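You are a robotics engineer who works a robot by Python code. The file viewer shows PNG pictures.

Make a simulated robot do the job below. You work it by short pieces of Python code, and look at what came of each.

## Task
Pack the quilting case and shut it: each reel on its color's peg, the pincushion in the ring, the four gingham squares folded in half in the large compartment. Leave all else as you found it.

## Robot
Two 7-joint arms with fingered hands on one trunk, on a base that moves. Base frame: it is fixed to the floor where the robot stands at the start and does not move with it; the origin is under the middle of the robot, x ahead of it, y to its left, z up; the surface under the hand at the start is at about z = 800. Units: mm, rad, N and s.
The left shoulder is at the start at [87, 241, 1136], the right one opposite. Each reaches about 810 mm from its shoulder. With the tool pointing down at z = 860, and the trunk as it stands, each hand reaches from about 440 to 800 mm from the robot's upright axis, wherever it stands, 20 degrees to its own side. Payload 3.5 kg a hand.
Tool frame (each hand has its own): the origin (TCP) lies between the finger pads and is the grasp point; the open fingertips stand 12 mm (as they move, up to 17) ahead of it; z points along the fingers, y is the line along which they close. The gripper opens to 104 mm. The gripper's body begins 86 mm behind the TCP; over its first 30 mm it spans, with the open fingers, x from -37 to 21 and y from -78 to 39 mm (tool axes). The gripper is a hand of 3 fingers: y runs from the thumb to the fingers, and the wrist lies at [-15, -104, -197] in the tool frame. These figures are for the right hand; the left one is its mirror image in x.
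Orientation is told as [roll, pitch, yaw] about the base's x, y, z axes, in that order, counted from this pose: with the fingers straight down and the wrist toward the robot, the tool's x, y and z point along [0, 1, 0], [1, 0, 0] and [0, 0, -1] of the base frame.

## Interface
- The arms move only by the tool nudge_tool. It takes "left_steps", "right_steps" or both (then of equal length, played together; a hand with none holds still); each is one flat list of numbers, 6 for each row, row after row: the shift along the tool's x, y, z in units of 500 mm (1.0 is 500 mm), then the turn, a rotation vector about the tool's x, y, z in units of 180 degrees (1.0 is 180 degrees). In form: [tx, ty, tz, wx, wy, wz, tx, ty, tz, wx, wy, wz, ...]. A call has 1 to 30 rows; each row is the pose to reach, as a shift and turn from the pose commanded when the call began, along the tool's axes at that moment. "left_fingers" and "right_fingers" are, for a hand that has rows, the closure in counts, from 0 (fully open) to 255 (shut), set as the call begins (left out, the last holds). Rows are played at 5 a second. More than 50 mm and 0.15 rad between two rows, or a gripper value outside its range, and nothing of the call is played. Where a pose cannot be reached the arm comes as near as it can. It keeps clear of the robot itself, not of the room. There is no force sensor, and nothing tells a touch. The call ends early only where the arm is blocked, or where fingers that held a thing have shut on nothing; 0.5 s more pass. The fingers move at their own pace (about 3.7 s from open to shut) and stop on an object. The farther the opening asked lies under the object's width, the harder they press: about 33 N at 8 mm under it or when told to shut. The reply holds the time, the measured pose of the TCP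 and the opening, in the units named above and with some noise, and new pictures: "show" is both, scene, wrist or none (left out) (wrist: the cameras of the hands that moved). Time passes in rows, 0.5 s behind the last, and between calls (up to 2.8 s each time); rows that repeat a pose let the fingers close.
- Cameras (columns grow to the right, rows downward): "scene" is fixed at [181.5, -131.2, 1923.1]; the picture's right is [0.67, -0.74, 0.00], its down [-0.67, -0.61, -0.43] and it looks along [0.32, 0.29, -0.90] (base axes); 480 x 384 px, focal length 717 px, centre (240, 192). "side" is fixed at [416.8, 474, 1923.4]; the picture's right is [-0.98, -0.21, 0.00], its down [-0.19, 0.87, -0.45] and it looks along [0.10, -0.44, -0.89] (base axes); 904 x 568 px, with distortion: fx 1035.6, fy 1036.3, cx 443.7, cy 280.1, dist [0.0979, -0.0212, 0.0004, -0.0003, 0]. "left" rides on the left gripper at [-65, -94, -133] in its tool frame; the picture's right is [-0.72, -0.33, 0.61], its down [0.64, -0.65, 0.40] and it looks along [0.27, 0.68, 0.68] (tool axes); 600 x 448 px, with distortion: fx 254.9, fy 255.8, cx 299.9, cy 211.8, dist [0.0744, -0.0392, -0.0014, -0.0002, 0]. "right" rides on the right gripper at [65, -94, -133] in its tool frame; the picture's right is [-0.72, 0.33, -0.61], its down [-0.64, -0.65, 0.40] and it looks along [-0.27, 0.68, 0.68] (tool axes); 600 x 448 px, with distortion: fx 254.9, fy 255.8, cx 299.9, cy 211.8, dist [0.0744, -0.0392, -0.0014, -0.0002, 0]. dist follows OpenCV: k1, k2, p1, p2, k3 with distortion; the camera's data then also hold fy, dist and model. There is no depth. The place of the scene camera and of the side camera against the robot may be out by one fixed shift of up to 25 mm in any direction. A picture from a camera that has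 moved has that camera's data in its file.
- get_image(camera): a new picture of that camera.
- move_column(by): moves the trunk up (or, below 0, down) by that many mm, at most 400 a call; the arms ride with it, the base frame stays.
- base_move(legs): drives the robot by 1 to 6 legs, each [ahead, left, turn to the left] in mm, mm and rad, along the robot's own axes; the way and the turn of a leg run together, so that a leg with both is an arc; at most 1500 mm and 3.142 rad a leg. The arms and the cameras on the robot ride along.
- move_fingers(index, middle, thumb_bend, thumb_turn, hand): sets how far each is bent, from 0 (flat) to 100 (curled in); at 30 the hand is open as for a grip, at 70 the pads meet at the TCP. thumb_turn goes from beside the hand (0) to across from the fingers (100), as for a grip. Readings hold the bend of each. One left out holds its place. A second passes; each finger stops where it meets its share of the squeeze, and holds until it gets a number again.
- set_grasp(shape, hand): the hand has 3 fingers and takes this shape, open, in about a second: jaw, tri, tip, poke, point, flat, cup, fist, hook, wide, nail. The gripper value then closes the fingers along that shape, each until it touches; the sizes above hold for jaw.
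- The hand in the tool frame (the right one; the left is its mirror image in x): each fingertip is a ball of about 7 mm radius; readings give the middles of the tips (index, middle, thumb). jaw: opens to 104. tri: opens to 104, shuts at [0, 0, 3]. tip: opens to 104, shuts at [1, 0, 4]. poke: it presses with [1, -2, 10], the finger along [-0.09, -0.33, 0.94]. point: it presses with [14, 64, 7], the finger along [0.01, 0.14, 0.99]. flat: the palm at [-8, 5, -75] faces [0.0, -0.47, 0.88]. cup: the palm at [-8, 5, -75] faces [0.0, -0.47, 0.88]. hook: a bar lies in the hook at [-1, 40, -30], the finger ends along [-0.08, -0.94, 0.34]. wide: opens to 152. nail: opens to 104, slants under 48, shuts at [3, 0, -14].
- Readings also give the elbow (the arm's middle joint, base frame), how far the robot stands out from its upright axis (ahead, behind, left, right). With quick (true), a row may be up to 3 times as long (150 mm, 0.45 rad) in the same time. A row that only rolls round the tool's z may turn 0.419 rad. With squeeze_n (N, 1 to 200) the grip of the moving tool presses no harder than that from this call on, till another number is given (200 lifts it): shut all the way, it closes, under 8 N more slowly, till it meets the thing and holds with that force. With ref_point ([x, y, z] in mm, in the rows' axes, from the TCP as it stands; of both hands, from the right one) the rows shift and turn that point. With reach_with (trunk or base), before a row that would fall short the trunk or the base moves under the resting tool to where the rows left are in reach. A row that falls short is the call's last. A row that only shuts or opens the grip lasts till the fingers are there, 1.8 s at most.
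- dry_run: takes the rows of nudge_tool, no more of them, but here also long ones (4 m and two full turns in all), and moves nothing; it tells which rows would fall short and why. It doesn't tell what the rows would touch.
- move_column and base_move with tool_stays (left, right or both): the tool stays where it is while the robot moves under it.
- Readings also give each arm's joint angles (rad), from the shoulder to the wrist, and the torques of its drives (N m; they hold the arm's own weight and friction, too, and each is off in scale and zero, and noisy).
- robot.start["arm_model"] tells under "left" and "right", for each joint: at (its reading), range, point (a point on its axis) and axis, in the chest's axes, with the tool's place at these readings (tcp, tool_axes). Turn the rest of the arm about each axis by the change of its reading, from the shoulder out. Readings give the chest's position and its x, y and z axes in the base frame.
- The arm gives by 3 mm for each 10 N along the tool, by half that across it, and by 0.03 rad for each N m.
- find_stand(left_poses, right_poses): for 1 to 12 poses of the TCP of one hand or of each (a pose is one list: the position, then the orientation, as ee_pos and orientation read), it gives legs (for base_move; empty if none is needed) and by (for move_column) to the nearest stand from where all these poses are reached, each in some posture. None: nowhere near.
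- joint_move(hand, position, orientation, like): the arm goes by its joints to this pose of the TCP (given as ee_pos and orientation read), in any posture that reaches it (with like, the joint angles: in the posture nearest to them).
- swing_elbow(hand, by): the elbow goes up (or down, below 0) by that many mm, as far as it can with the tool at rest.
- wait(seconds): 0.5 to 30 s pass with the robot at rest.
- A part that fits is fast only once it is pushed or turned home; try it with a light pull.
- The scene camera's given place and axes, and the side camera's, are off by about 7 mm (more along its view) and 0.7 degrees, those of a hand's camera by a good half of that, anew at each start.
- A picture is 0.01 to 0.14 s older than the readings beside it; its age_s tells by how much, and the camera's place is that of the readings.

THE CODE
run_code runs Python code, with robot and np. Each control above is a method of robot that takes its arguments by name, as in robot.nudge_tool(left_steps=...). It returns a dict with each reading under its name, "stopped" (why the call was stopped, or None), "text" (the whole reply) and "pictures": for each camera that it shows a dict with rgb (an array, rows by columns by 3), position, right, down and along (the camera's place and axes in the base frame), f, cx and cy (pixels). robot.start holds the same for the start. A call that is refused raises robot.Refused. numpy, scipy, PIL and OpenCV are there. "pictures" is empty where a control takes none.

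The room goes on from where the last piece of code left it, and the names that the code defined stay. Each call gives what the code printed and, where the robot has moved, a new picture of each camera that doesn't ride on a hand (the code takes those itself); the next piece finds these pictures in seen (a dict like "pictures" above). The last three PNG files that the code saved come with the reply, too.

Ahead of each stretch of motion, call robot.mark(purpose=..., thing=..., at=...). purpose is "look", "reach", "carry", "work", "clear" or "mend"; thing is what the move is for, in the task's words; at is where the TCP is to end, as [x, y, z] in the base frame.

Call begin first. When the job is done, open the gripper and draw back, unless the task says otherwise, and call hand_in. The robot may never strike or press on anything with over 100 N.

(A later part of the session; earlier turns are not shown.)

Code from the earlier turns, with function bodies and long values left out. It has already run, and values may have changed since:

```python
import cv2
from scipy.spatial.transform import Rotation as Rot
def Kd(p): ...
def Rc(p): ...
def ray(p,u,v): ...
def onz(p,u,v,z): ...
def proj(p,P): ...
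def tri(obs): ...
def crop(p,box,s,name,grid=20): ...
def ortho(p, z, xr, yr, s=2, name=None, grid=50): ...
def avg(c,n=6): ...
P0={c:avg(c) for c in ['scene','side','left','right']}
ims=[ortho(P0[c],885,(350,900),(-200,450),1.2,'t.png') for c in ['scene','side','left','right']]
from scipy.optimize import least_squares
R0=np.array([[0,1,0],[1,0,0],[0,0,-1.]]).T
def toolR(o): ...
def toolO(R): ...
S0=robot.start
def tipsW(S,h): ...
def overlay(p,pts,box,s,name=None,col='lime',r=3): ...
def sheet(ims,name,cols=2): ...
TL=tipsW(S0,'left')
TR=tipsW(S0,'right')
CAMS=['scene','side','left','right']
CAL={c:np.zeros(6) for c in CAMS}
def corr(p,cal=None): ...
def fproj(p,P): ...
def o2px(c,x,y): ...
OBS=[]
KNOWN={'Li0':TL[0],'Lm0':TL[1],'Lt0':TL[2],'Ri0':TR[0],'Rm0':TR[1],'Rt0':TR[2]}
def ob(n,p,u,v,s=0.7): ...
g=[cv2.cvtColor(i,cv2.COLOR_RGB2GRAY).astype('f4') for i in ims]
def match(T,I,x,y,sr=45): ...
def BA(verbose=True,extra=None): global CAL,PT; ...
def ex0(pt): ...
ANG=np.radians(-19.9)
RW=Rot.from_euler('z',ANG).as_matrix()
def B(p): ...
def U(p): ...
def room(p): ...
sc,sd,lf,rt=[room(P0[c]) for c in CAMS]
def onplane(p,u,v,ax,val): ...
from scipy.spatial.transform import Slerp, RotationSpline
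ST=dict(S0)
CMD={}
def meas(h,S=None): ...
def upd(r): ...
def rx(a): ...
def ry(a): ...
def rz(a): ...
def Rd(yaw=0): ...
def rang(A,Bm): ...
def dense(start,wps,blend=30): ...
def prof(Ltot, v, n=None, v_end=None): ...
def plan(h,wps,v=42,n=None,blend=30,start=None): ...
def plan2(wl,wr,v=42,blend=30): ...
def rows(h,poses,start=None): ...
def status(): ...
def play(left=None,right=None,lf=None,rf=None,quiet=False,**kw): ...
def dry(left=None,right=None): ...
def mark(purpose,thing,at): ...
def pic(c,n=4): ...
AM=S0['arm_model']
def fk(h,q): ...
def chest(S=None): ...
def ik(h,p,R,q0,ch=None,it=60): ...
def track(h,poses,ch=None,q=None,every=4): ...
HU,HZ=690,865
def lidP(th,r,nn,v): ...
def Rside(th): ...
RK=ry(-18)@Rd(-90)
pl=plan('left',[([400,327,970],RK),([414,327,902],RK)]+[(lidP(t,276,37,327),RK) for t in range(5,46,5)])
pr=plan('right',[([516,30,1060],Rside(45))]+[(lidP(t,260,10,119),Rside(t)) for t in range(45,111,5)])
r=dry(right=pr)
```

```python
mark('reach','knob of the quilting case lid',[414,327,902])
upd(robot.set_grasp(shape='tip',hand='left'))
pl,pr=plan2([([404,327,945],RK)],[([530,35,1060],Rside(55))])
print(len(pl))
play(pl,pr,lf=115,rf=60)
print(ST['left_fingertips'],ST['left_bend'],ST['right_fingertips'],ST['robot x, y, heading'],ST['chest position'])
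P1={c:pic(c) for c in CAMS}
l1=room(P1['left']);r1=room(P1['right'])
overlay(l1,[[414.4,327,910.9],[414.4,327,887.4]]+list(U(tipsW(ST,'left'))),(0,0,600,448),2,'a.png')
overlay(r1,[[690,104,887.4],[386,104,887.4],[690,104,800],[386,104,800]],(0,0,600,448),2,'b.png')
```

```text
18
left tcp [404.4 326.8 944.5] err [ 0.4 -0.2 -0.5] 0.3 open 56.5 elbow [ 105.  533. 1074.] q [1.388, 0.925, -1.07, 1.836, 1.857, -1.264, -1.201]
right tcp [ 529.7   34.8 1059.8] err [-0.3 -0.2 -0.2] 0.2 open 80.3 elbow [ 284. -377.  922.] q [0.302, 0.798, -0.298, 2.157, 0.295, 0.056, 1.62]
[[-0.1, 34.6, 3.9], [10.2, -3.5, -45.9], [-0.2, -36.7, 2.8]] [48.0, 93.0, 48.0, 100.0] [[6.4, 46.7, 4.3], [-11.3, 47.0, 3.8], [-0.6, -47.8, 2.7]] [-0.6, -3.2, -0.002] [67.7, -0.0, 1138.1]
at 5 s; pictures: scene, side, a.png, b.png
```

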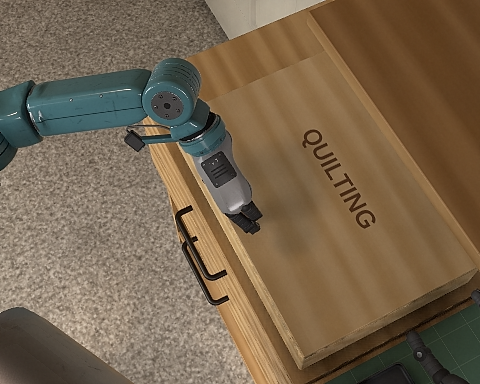

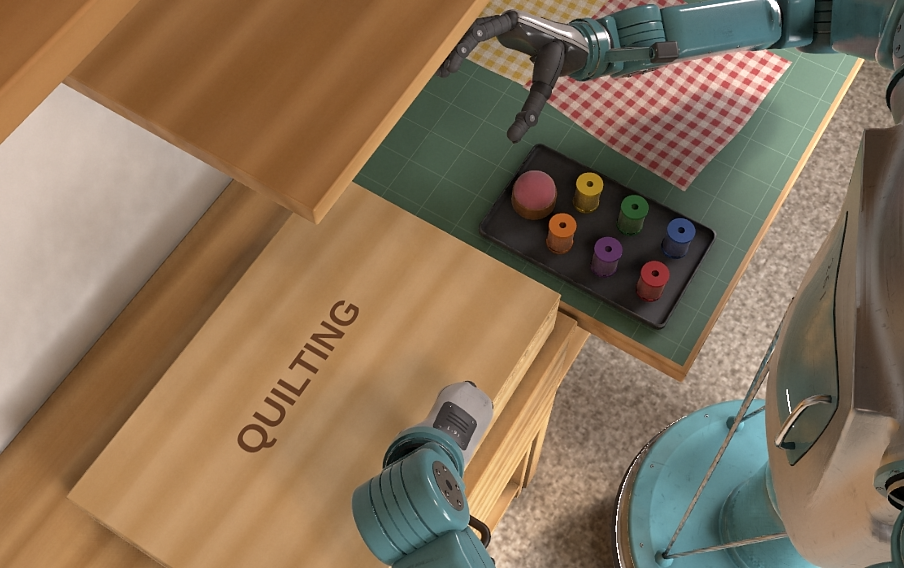

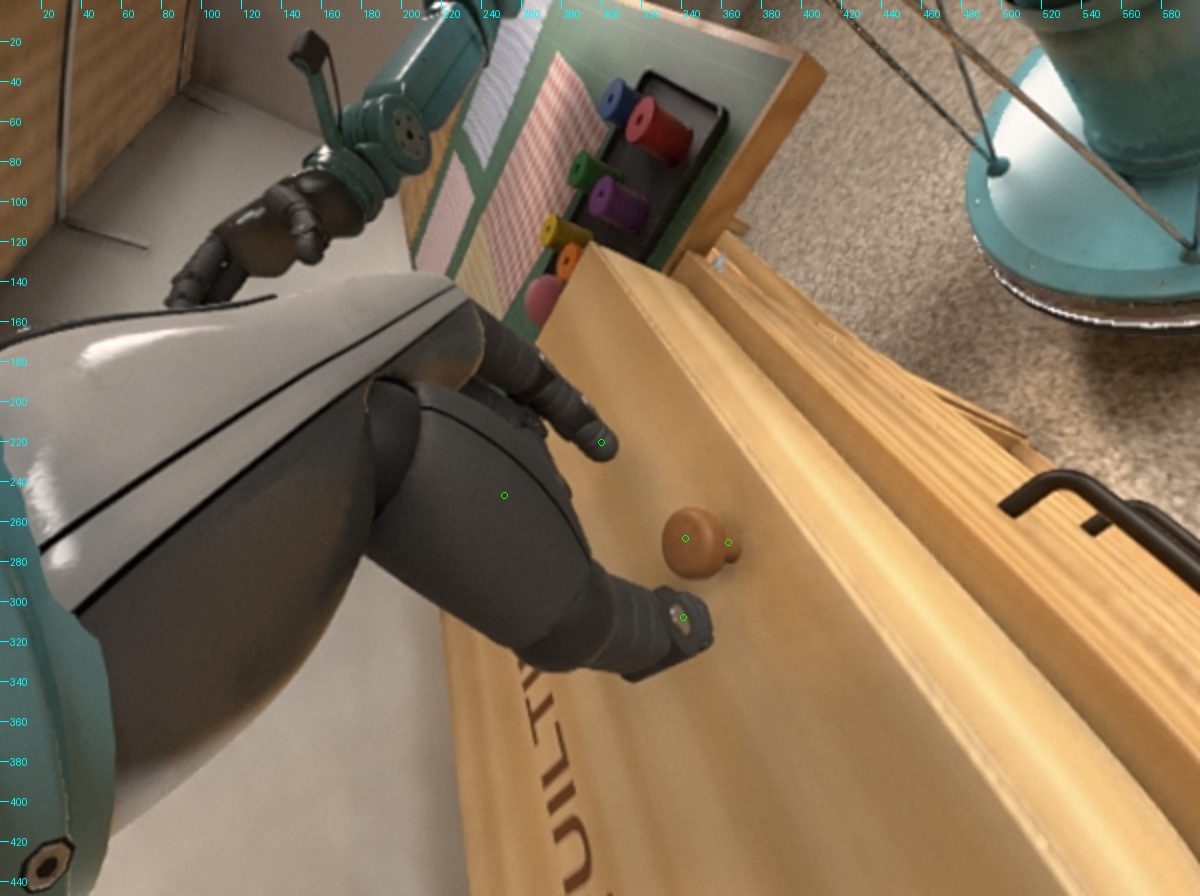

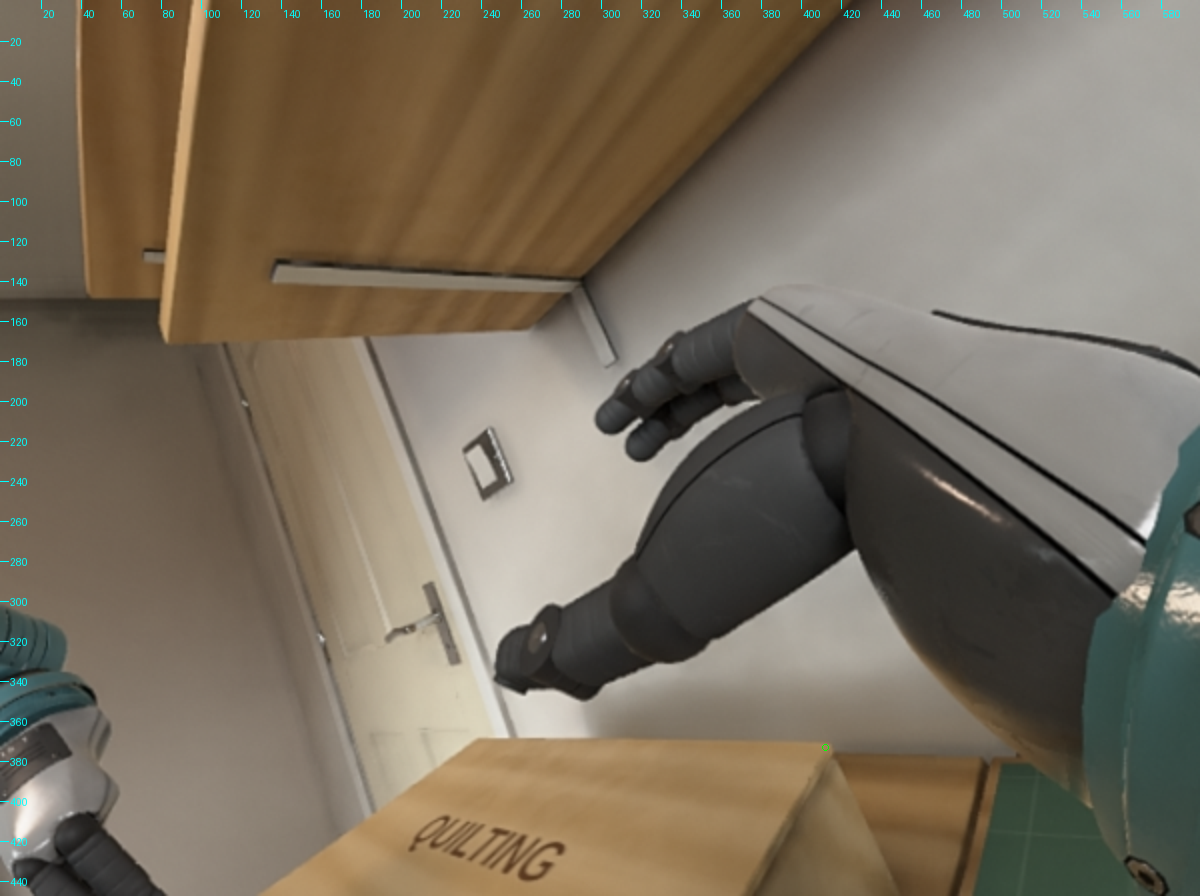

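```python
sheet([overlay(l1,[[414.4,327,910.9],[414.4,327,887.4]],(310,230,410,320),8),overlay(l1,[[386,104,887.4],[386,104,800]],(240,20,400,160),5),overlay(r1,[[690,104,887.4],[690,549,887.4]],(350,350,510,448),5),overlay(room(P1['scene']),[[690,104,887.4]],(400,240,480,330),8)],'a.png')
ortho(l1,800,(150,900),(-1100,200),1.2,'b.png')
overlay(room(P1['side']),[],(470,130,730,340),6,'c.png')
```

```text
at 5 s; pictures: a.png, b.png, c.png
```

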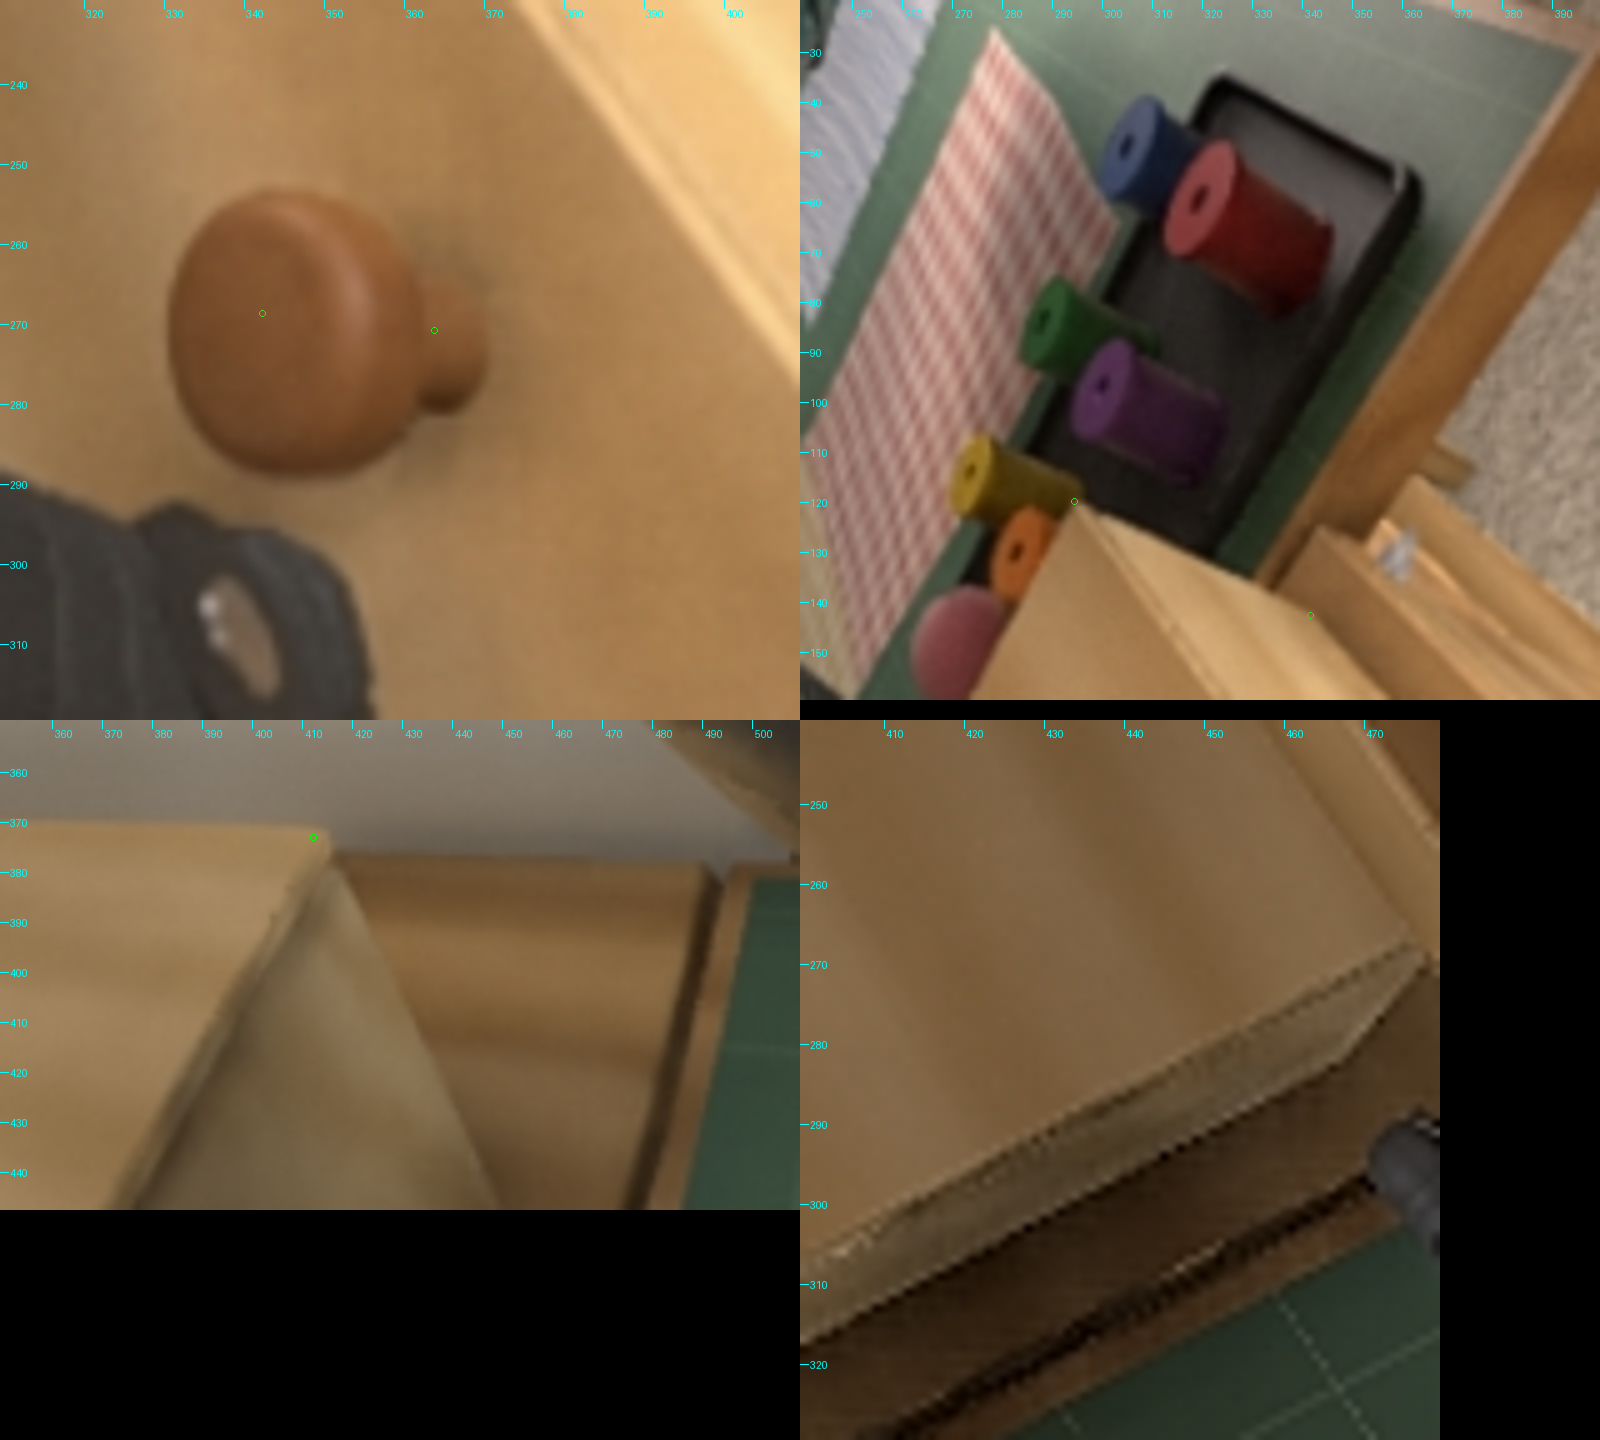

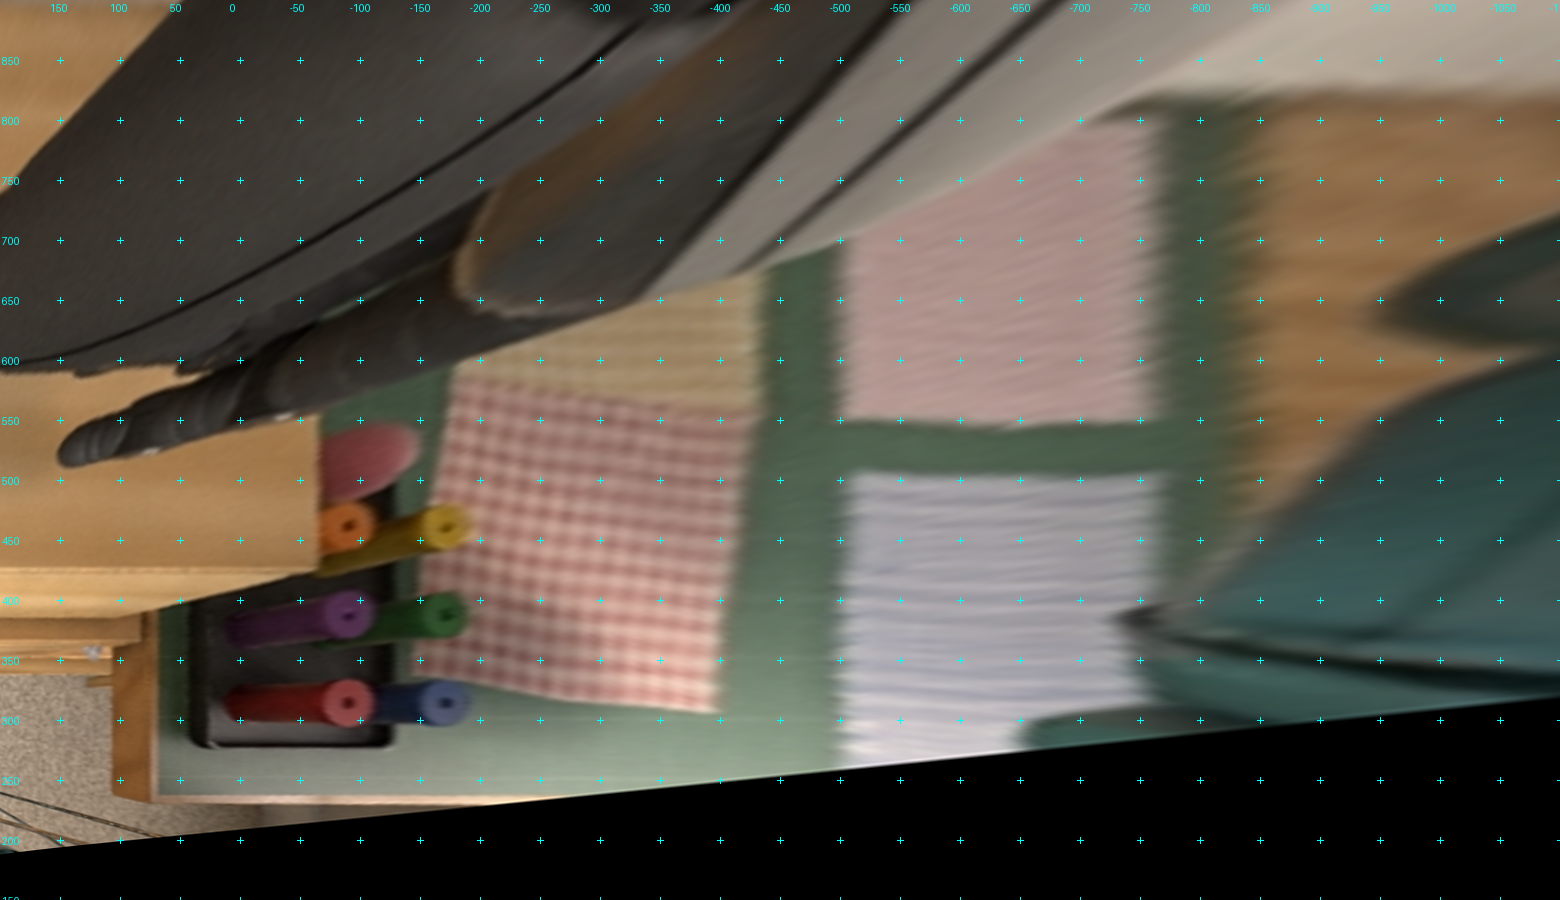

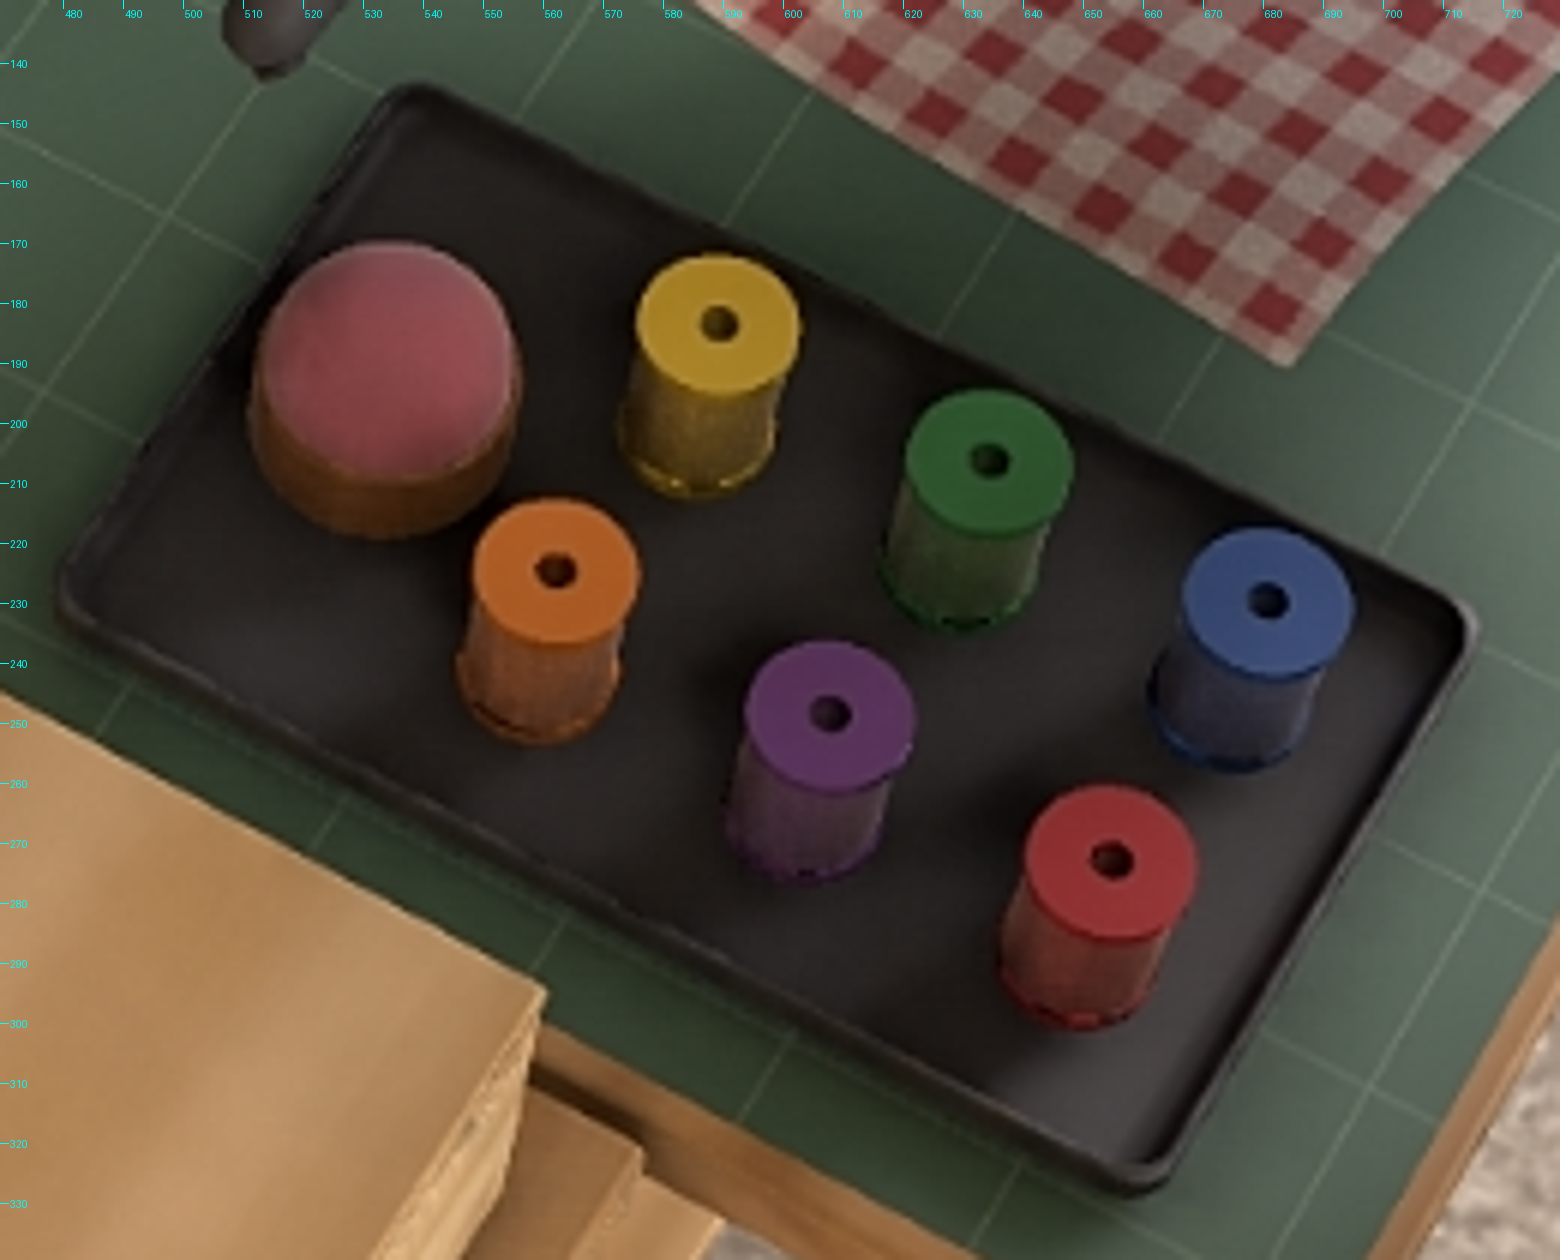

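```python
OBS[:]=[o for o in OBS if o[0]!='knob']
ob('knob',P0['scene'],248.8,213.3,.5);ob('knob',P0['side'],427.3,444.7,.5);ob('knob',P0['left'],503.8,232.5,.7);ob('knob',P1['left'],346.7,271,.7)
for n,a,b in [('yellow',(589.3,183.3),(273.5,113.9)),('green',(634.3,206.1),(288.5,83.5)),('blue',(680.9,229.7),(304.9,48.7)),('orange',(562.2,224.4),(282.9,129.7)),('purple',(607.8,248.3),(300.3,96.3)),('red',(654.7,272.9),(319.3,59.5))]:
    ob(n,P0['side'],*a,.3); ob(n,P1['left'],*b,.5)
ob('lidFR',P1['left'],295,120.5,1)
ob('lidBR',P1['right'],413.5,371,1.5);ob('lidBR',P0['right'],301,206,1.2);ob('lidBR',P1['scene'],475.5,266.5,1.5)
TL1=tipsW(ST,'left');TR1=tipsW(ST,'right')
KNOWN.update(Li1=TL1[0],Ri1=TR1[0],Rm1=TR1[1],Rt1=TR1[2])
ob('Li1',P1['left'],299.5,221.5,1);ob('Ri1',P1['right'],304.5,208.5,1);ob('Rm1',P1['right'],319.5,222.5,1);ob('Rt1',P1['side'],514,133.5,1.5)
REELS=['red','purple','orange','blue','green','yellow']
def ex1(pt):
    z=np.array([pt[n][2] for n in ['Q','L','G','lidFL','lidBL','lidFR','lidBR']]); z2=np.array([pt[n][2] for n in REELS])
    return np.concatenate([(z-z.mean())/0.7,(z2-z2.mean())/0.3])
BA(extra=ex1)
for n in PT: print(n,U(PT[n]).round(1))
```

```text
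cost 22.887592197090328 shift [ -5.038  -1.32  -17.274]
scene [-6.792 12.966 19.21 ] [-0.147  0.623  0.57 ]
side [ 3.381  4.284 18.343] [ 0.204  0.17  -0.431]
left [-4.49   3.922  7.362] [0.379 0.05  0.111]
right [-0.429  1.713 -0.286] [ 0.368  0.028 -0.035]
 res lidBR scene [ 4.788 -1.479]
G [625.3  41.3 887. ]
L [653.7 118.2 886.9]
Q [676.2 185.7 886.8]
blue [ 273.8 -165.7  846.1]
green [ 330.3 -186.3  846.1]
knob [501.7 166.5 906.1]
lidBL [838.4 281.9 886.9]
lidBR [ 681.4 -137.8  887.2]
lidFL [550.3 385.  886.9]
lidFR [398.5 -33.4 886.7]
orange [ 409.4 -144.8  846.1]
purple [ 352.7 -124.1  846.1]
red [ 296.6 -103.4  846.1]
shelf [ 571.2  152.5 1321.1]
trayBL [ 506.  -138.3  810.5]
yellow [ 386.7 -206.9  846.2]
G [573.9 251.7 887. ]
L [574.5 333.7 886.9]
Q [572.6 404.8 886.8]
blue [313.8 -62.6 846.1]
green [374.  -62.8 846.1]
knob [415.1 327.3 906.1]
lidBL [692.4 550.5 886.9]
lidBR [687.6 102.4 887.2]
lidFL [386.4 549.4 886.9]
lidFR [386.1 104.3 886.7]
orange [434.2   3.2 846.1]
purple [373.9   3.4 846.1]
red [314.1   3.7 846.1]
shelf [ 485.2  337.8 1321.1]
trayBL [522.9  42.2 810.5]
yellow [434.  -62.9 846.2]
at 5 s; pictures: none, as the robot has not moved
```

```python
HU,HZ=690,882
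def knobT(th): return lidP(th,HU-415.1,906.1-HZ,327.3)+4*RK[:,2]+np.array([0,-0.8,0])
mark('reach','knob of the quilting case lid',knobT(0))
play(left=plan('left',[(knobT(0),RK)],v=18))
play(left=[CMD['left']],lf=255,squeeze_n=15)
print(ST['left_fingertips'])
mark('work','lid of the quilting case',knobT(45))
assert 10<ST['left_opening']<34
play(left=plan('left',[(knobT(t),RK) for t in (3,6,9,12)],v=16))
print(ST['left_fingertips'],ST['left_joint torques'])
P2={c:pic(c) for c in CAMS}
def lidC(th): return [lidP(th,HU-u,887-HZ,v) for u in (386.2,690) for v in (104,549.5)]+[lidP(th,HU-415.1,906.1-HZ,327.3)]
overlay(room(P2['left']),lidC(12),(0,0,600,448),2,'a.png')
overlay(room(P2['right']),lidC(12),(0,0,600,448),2,'b.png')
overlay(room(P2['side']),lidC(12),(0,100,750,568),2,'c.png')
```

```text
left tcp [416.4 326.4 902.2] err [ 0.  -0.1 -0.1] 0.3 open 56.5 elbow [ 109.  528. 1060.] q [1.326, 0.892, -1.126, 1.773, 1.813, -1.192, -1.274]
right tcp [ 530.1   34.9 1059.7] err [ 0.1 -0.1 -0.3] 0.2 open 80.3 elbow [ 284. -376.  924.] q [0.302, 0.798, -0.302, 2.152, 0.295, 0.061, 1.62]
left tcp [417.3 326.5 901.1] err [ 0.9  0.  -1.2] 0.3 open 15.8 elbow [ 110.  528. 1059.] q [1.326, 0.89, -1.126, 1.772, 1.81, -1.19, -1.276]
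right tcp [ 530.5   35.  1059.6] err [ 0.5 -0.  -0.4] 0.2 open 80.3 elbow [ 284. -376.  924.] q [0.302, 0.798, -0.302, 2.152, 0.295, 0.059, 1.62]
[[-1.1, 10.7, 3.8], [9.3, -2.8, -51.2], [-0.2, -15.5, 2.4]]
left tcp [428.1 326.7 957.8] err [ 0.7  0.2 -1.1] 0.3 open 15.1 elbow [ 127.  525. 1080.] q [1.435, 0.848, -1.075, 1.73, 1.859, -1.304, -1.213]
right tcp [ 530.3   35.  1059.6] err [ 0.3 -0.  -0.4] 0.2 open 80.3 elbow [ 284. -376.  924.] q [0.302, 0.798, -0.302, 2.152, 0.295, 0.061, 1.62]
[[-1.4, 10.9, 3.0], [8.9, -2.0, -58.7], [0.3, -15.0, 1.7]] [13.78, 2.15, 6.92, 0.89, 0.62, 0.51, 0.15]
at 10 s; pictures: scene, side, a.png, b.png, c.png
```

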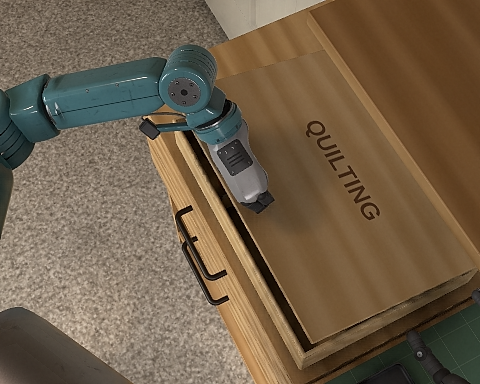

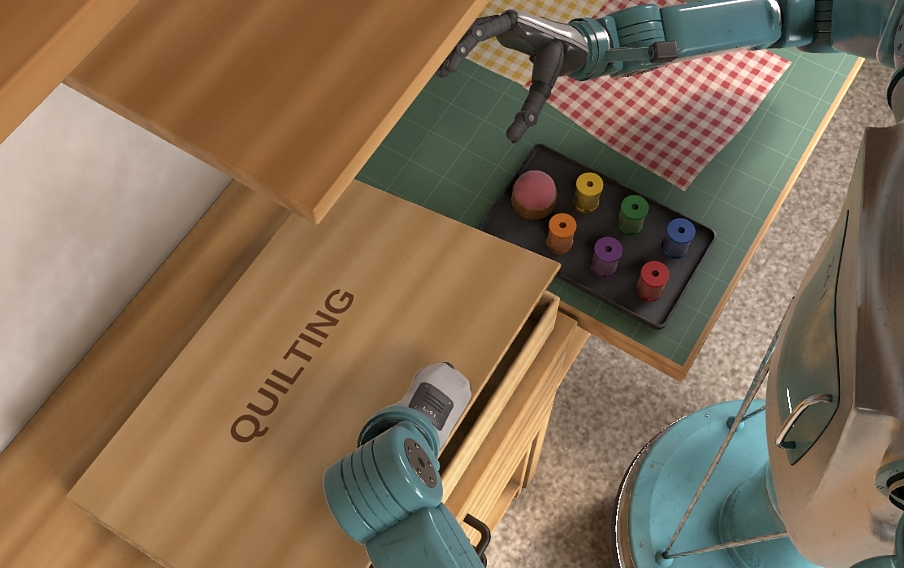

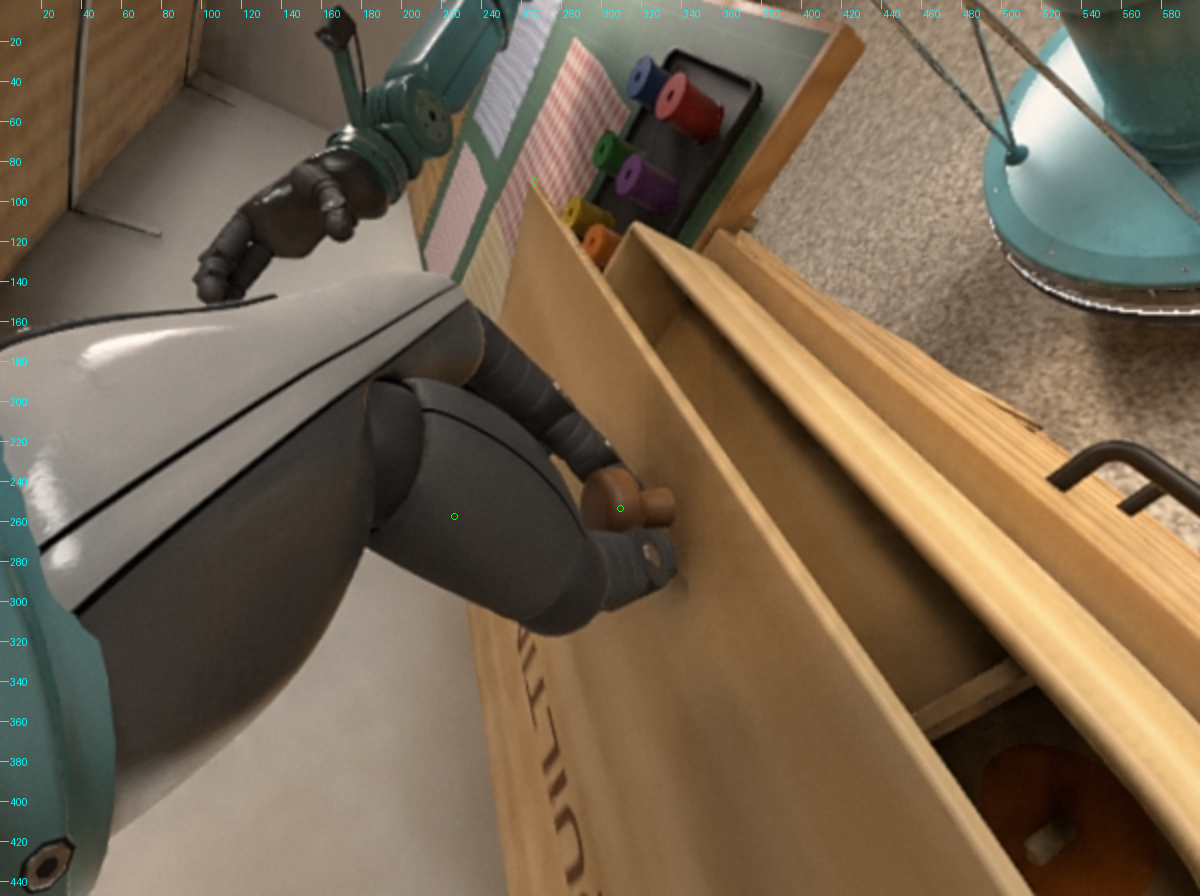

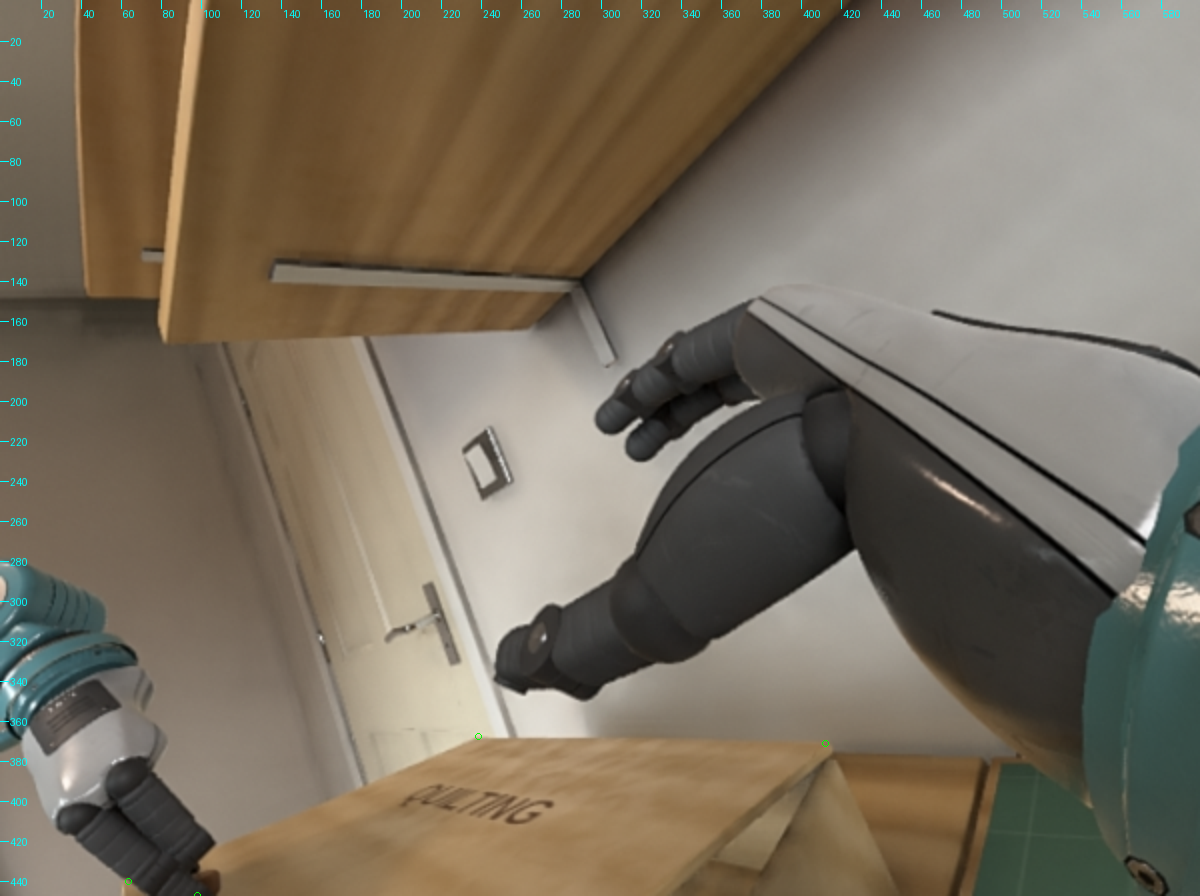

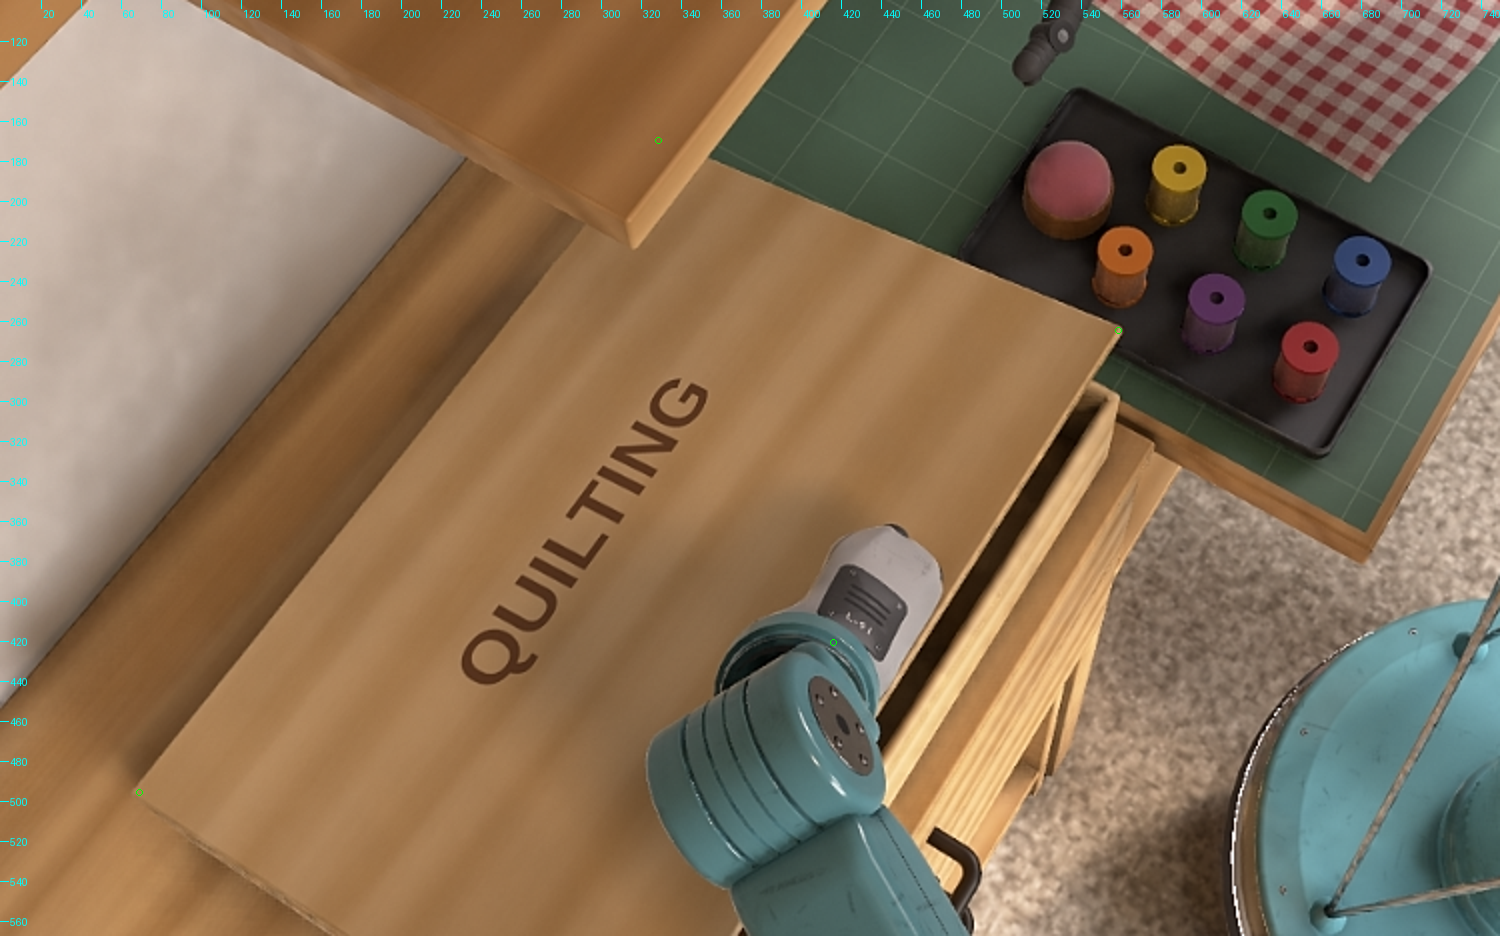

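```python
l2=room(P2['left']); T=U(tipsW(ST,'left'))
def circ(c,r,R=np.eye(3),n=24): 
    a=np.linspace(0,2*np.pi,n,endpoint=False); return np.array(c)+r*np.stack([np.cos(a),np.sin(a),0*a],1)@R.T
Rl=ry(12)
pts=np.vstack([circ(lidP(12,274.9,24.1,327.3),13,Rl),circ(lidP(12,274.9,5,327.3),6,Rl,12)])
i1=overlay(l2,pts,(270,210,360,310),9,r=2); i2=overlay(l2,T,(270,210,360,310),9,col='red',r=5)
sheet([i1,i2,overlay(room(P2['right']),T,(30,380,130,448),8,col='red')],'a.png')
print(T,lidP(12,274.9,24.1,327.3),ST['left_bend'])
```

```text
[[ 427.674  315.802  954.537]
 [ 418.558  328.797 1016.403]
 [ 428.814  341.709  956.243]] [426.118 327.3   962.728] [68.0, 100.0, 63.0, 100.0]
at 10 s; pictures: a.png
```

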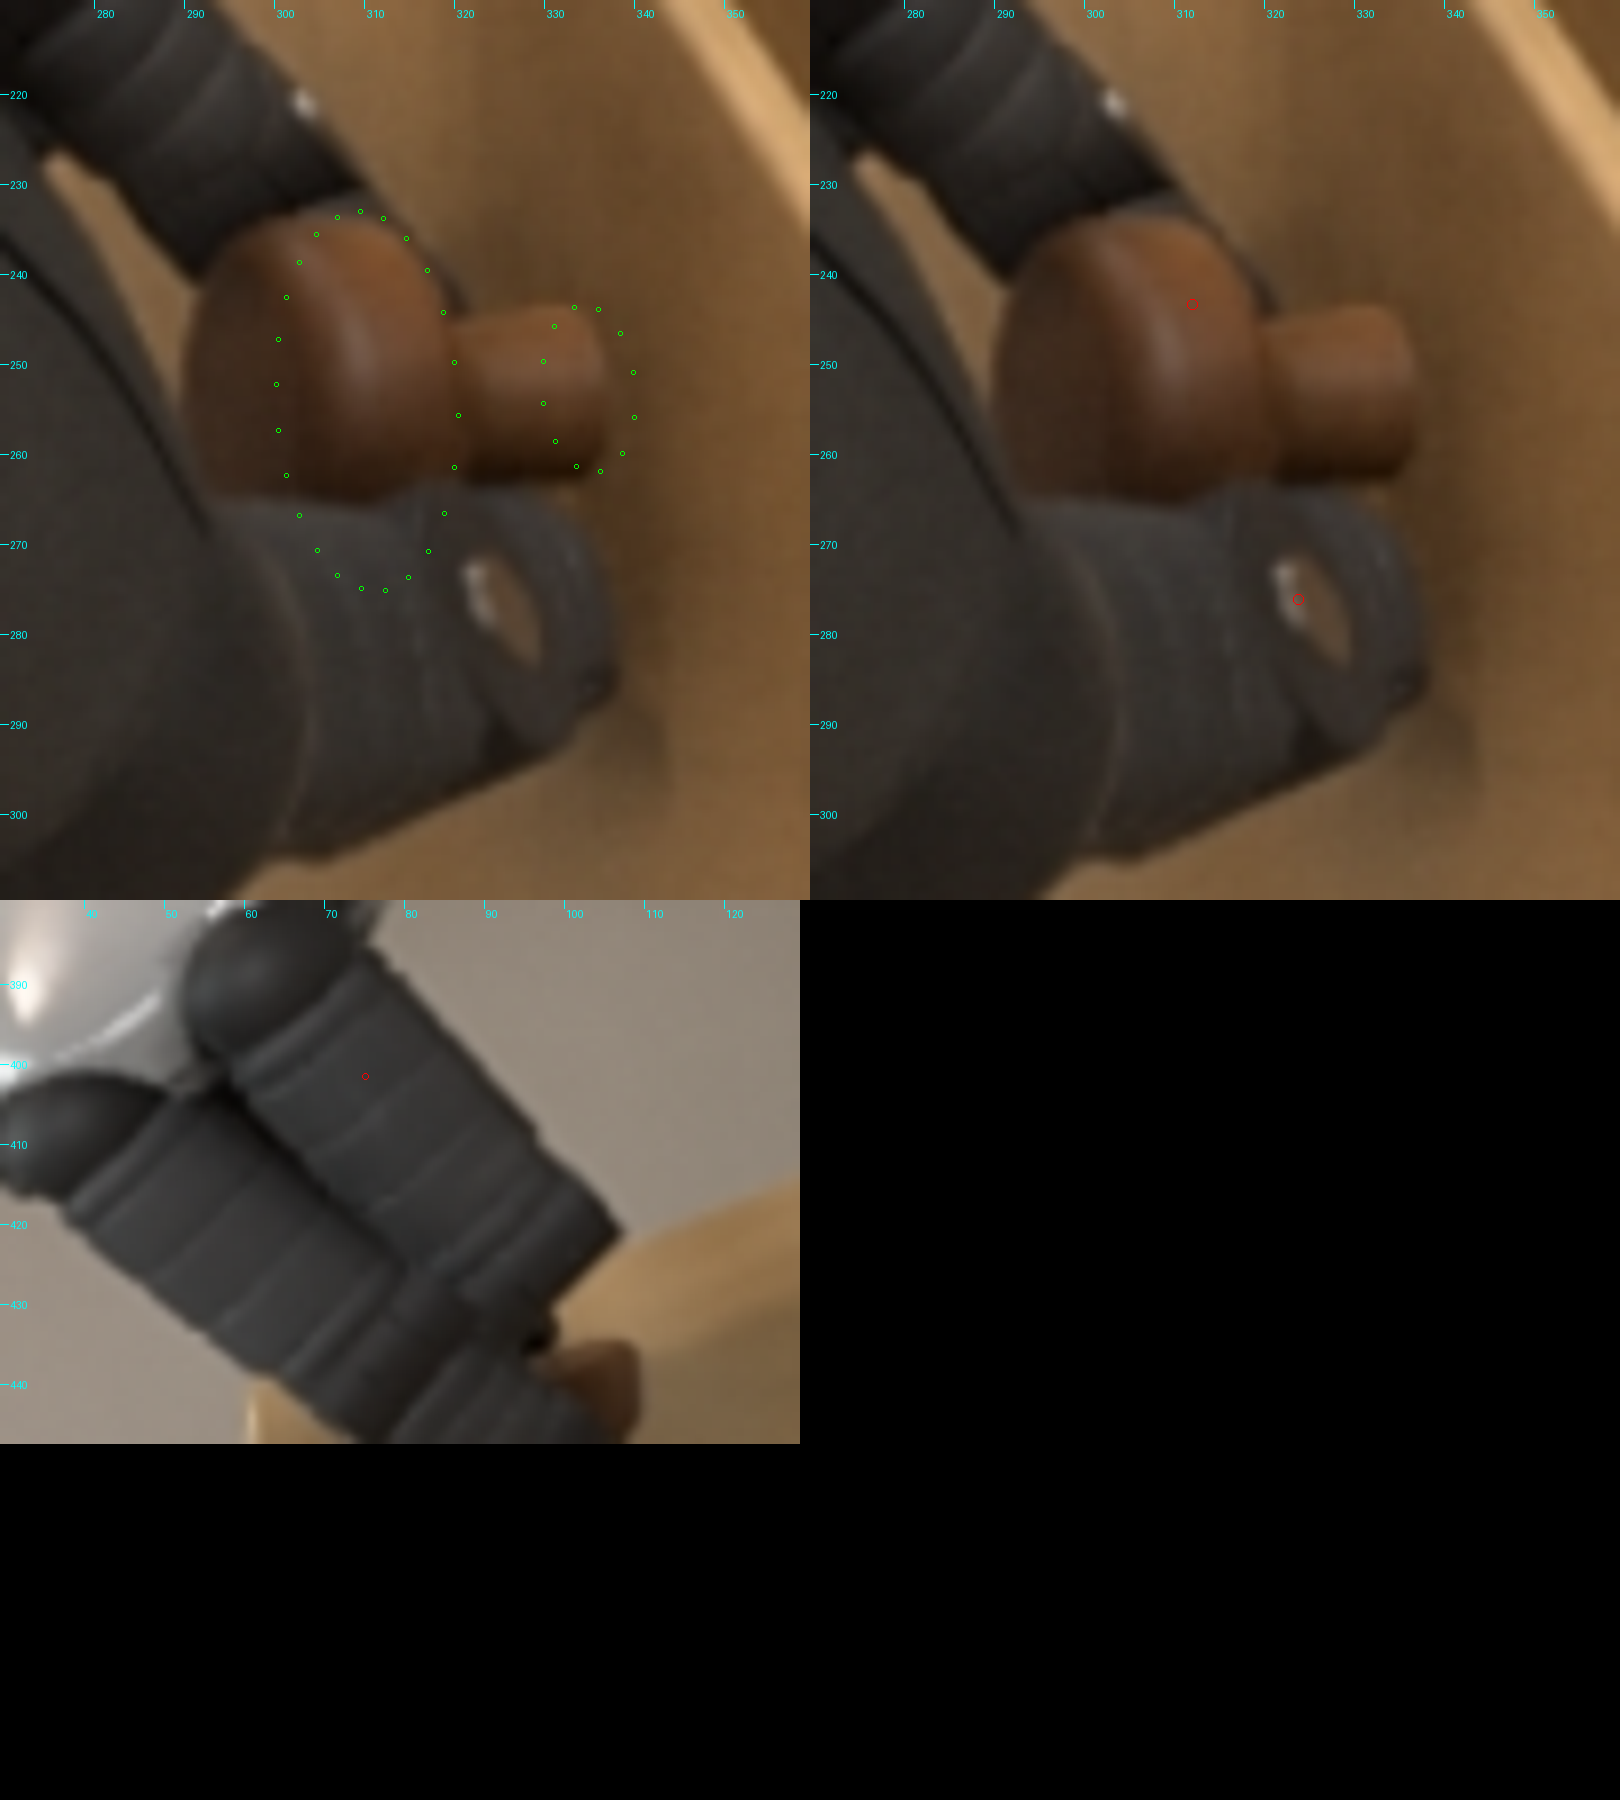

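```python
def RKt(th): return ry(-(18-5*max(0,th-12)/33))@Rd(-90)
def knobT2(th): return lidP(th,273.3,21.4,326.5)+1*RKt(th)[:,2]
print(knobT2(12),CMD['left'][0])
pl,pr=plan2([(knobT2(t),RKt(t)) for t in np.linspace(15,45,11)],[(lidP(45,250,5,70),Rside(53))],v=24,blend=15)
play(pl,pr)
print(ST['left_fingertips'],ST['left_joint torques'])
P3={c:pic(c) for c in CAMS}
overlay(room(P3['left']),lidC(45),(0,0,600,448),2,'a.png')
overlay(room(P3['right']),lidC(45)+[lidP(45,250,2,104),lidP(45,250,2,125)],(0,0,600,448),2,'b.png')
overlay(room(P3['scene']),lidC(45),(0,0,480,384),3,'c.png')
```

```text
[427.431 326.5   958.804] [427.354 326.5   958.924]
left tcp [ 512.5  327.2 1089. ] err [ 0.4  0.7 -0.4] 0.3 open 12.2 elbow [ 229.  452. 1166.] q [1.813, 0.443, -1.077, 1.025, 1.923, -1.655, -1.288]
right tcp [ 517.4   70.1 1062. ] err [ 0.7  0.1 -0.3] 0.3 open 80.3 elbow [ 288. -345.  903.] q [0.353, 0.681, -0.37, 2.166, 0.239, -0.012, 1.55]
[[-2.3, 7.0, 2.9], [8.9, -2.0, -58.7], [-2.4, -11.3, 0.8]] [16.74, 0.56, 5.85, 1.72, 1.09, 0.44, 0.23]
at 13 s; pictures: scene, side, a.png, b.png, c.png
```

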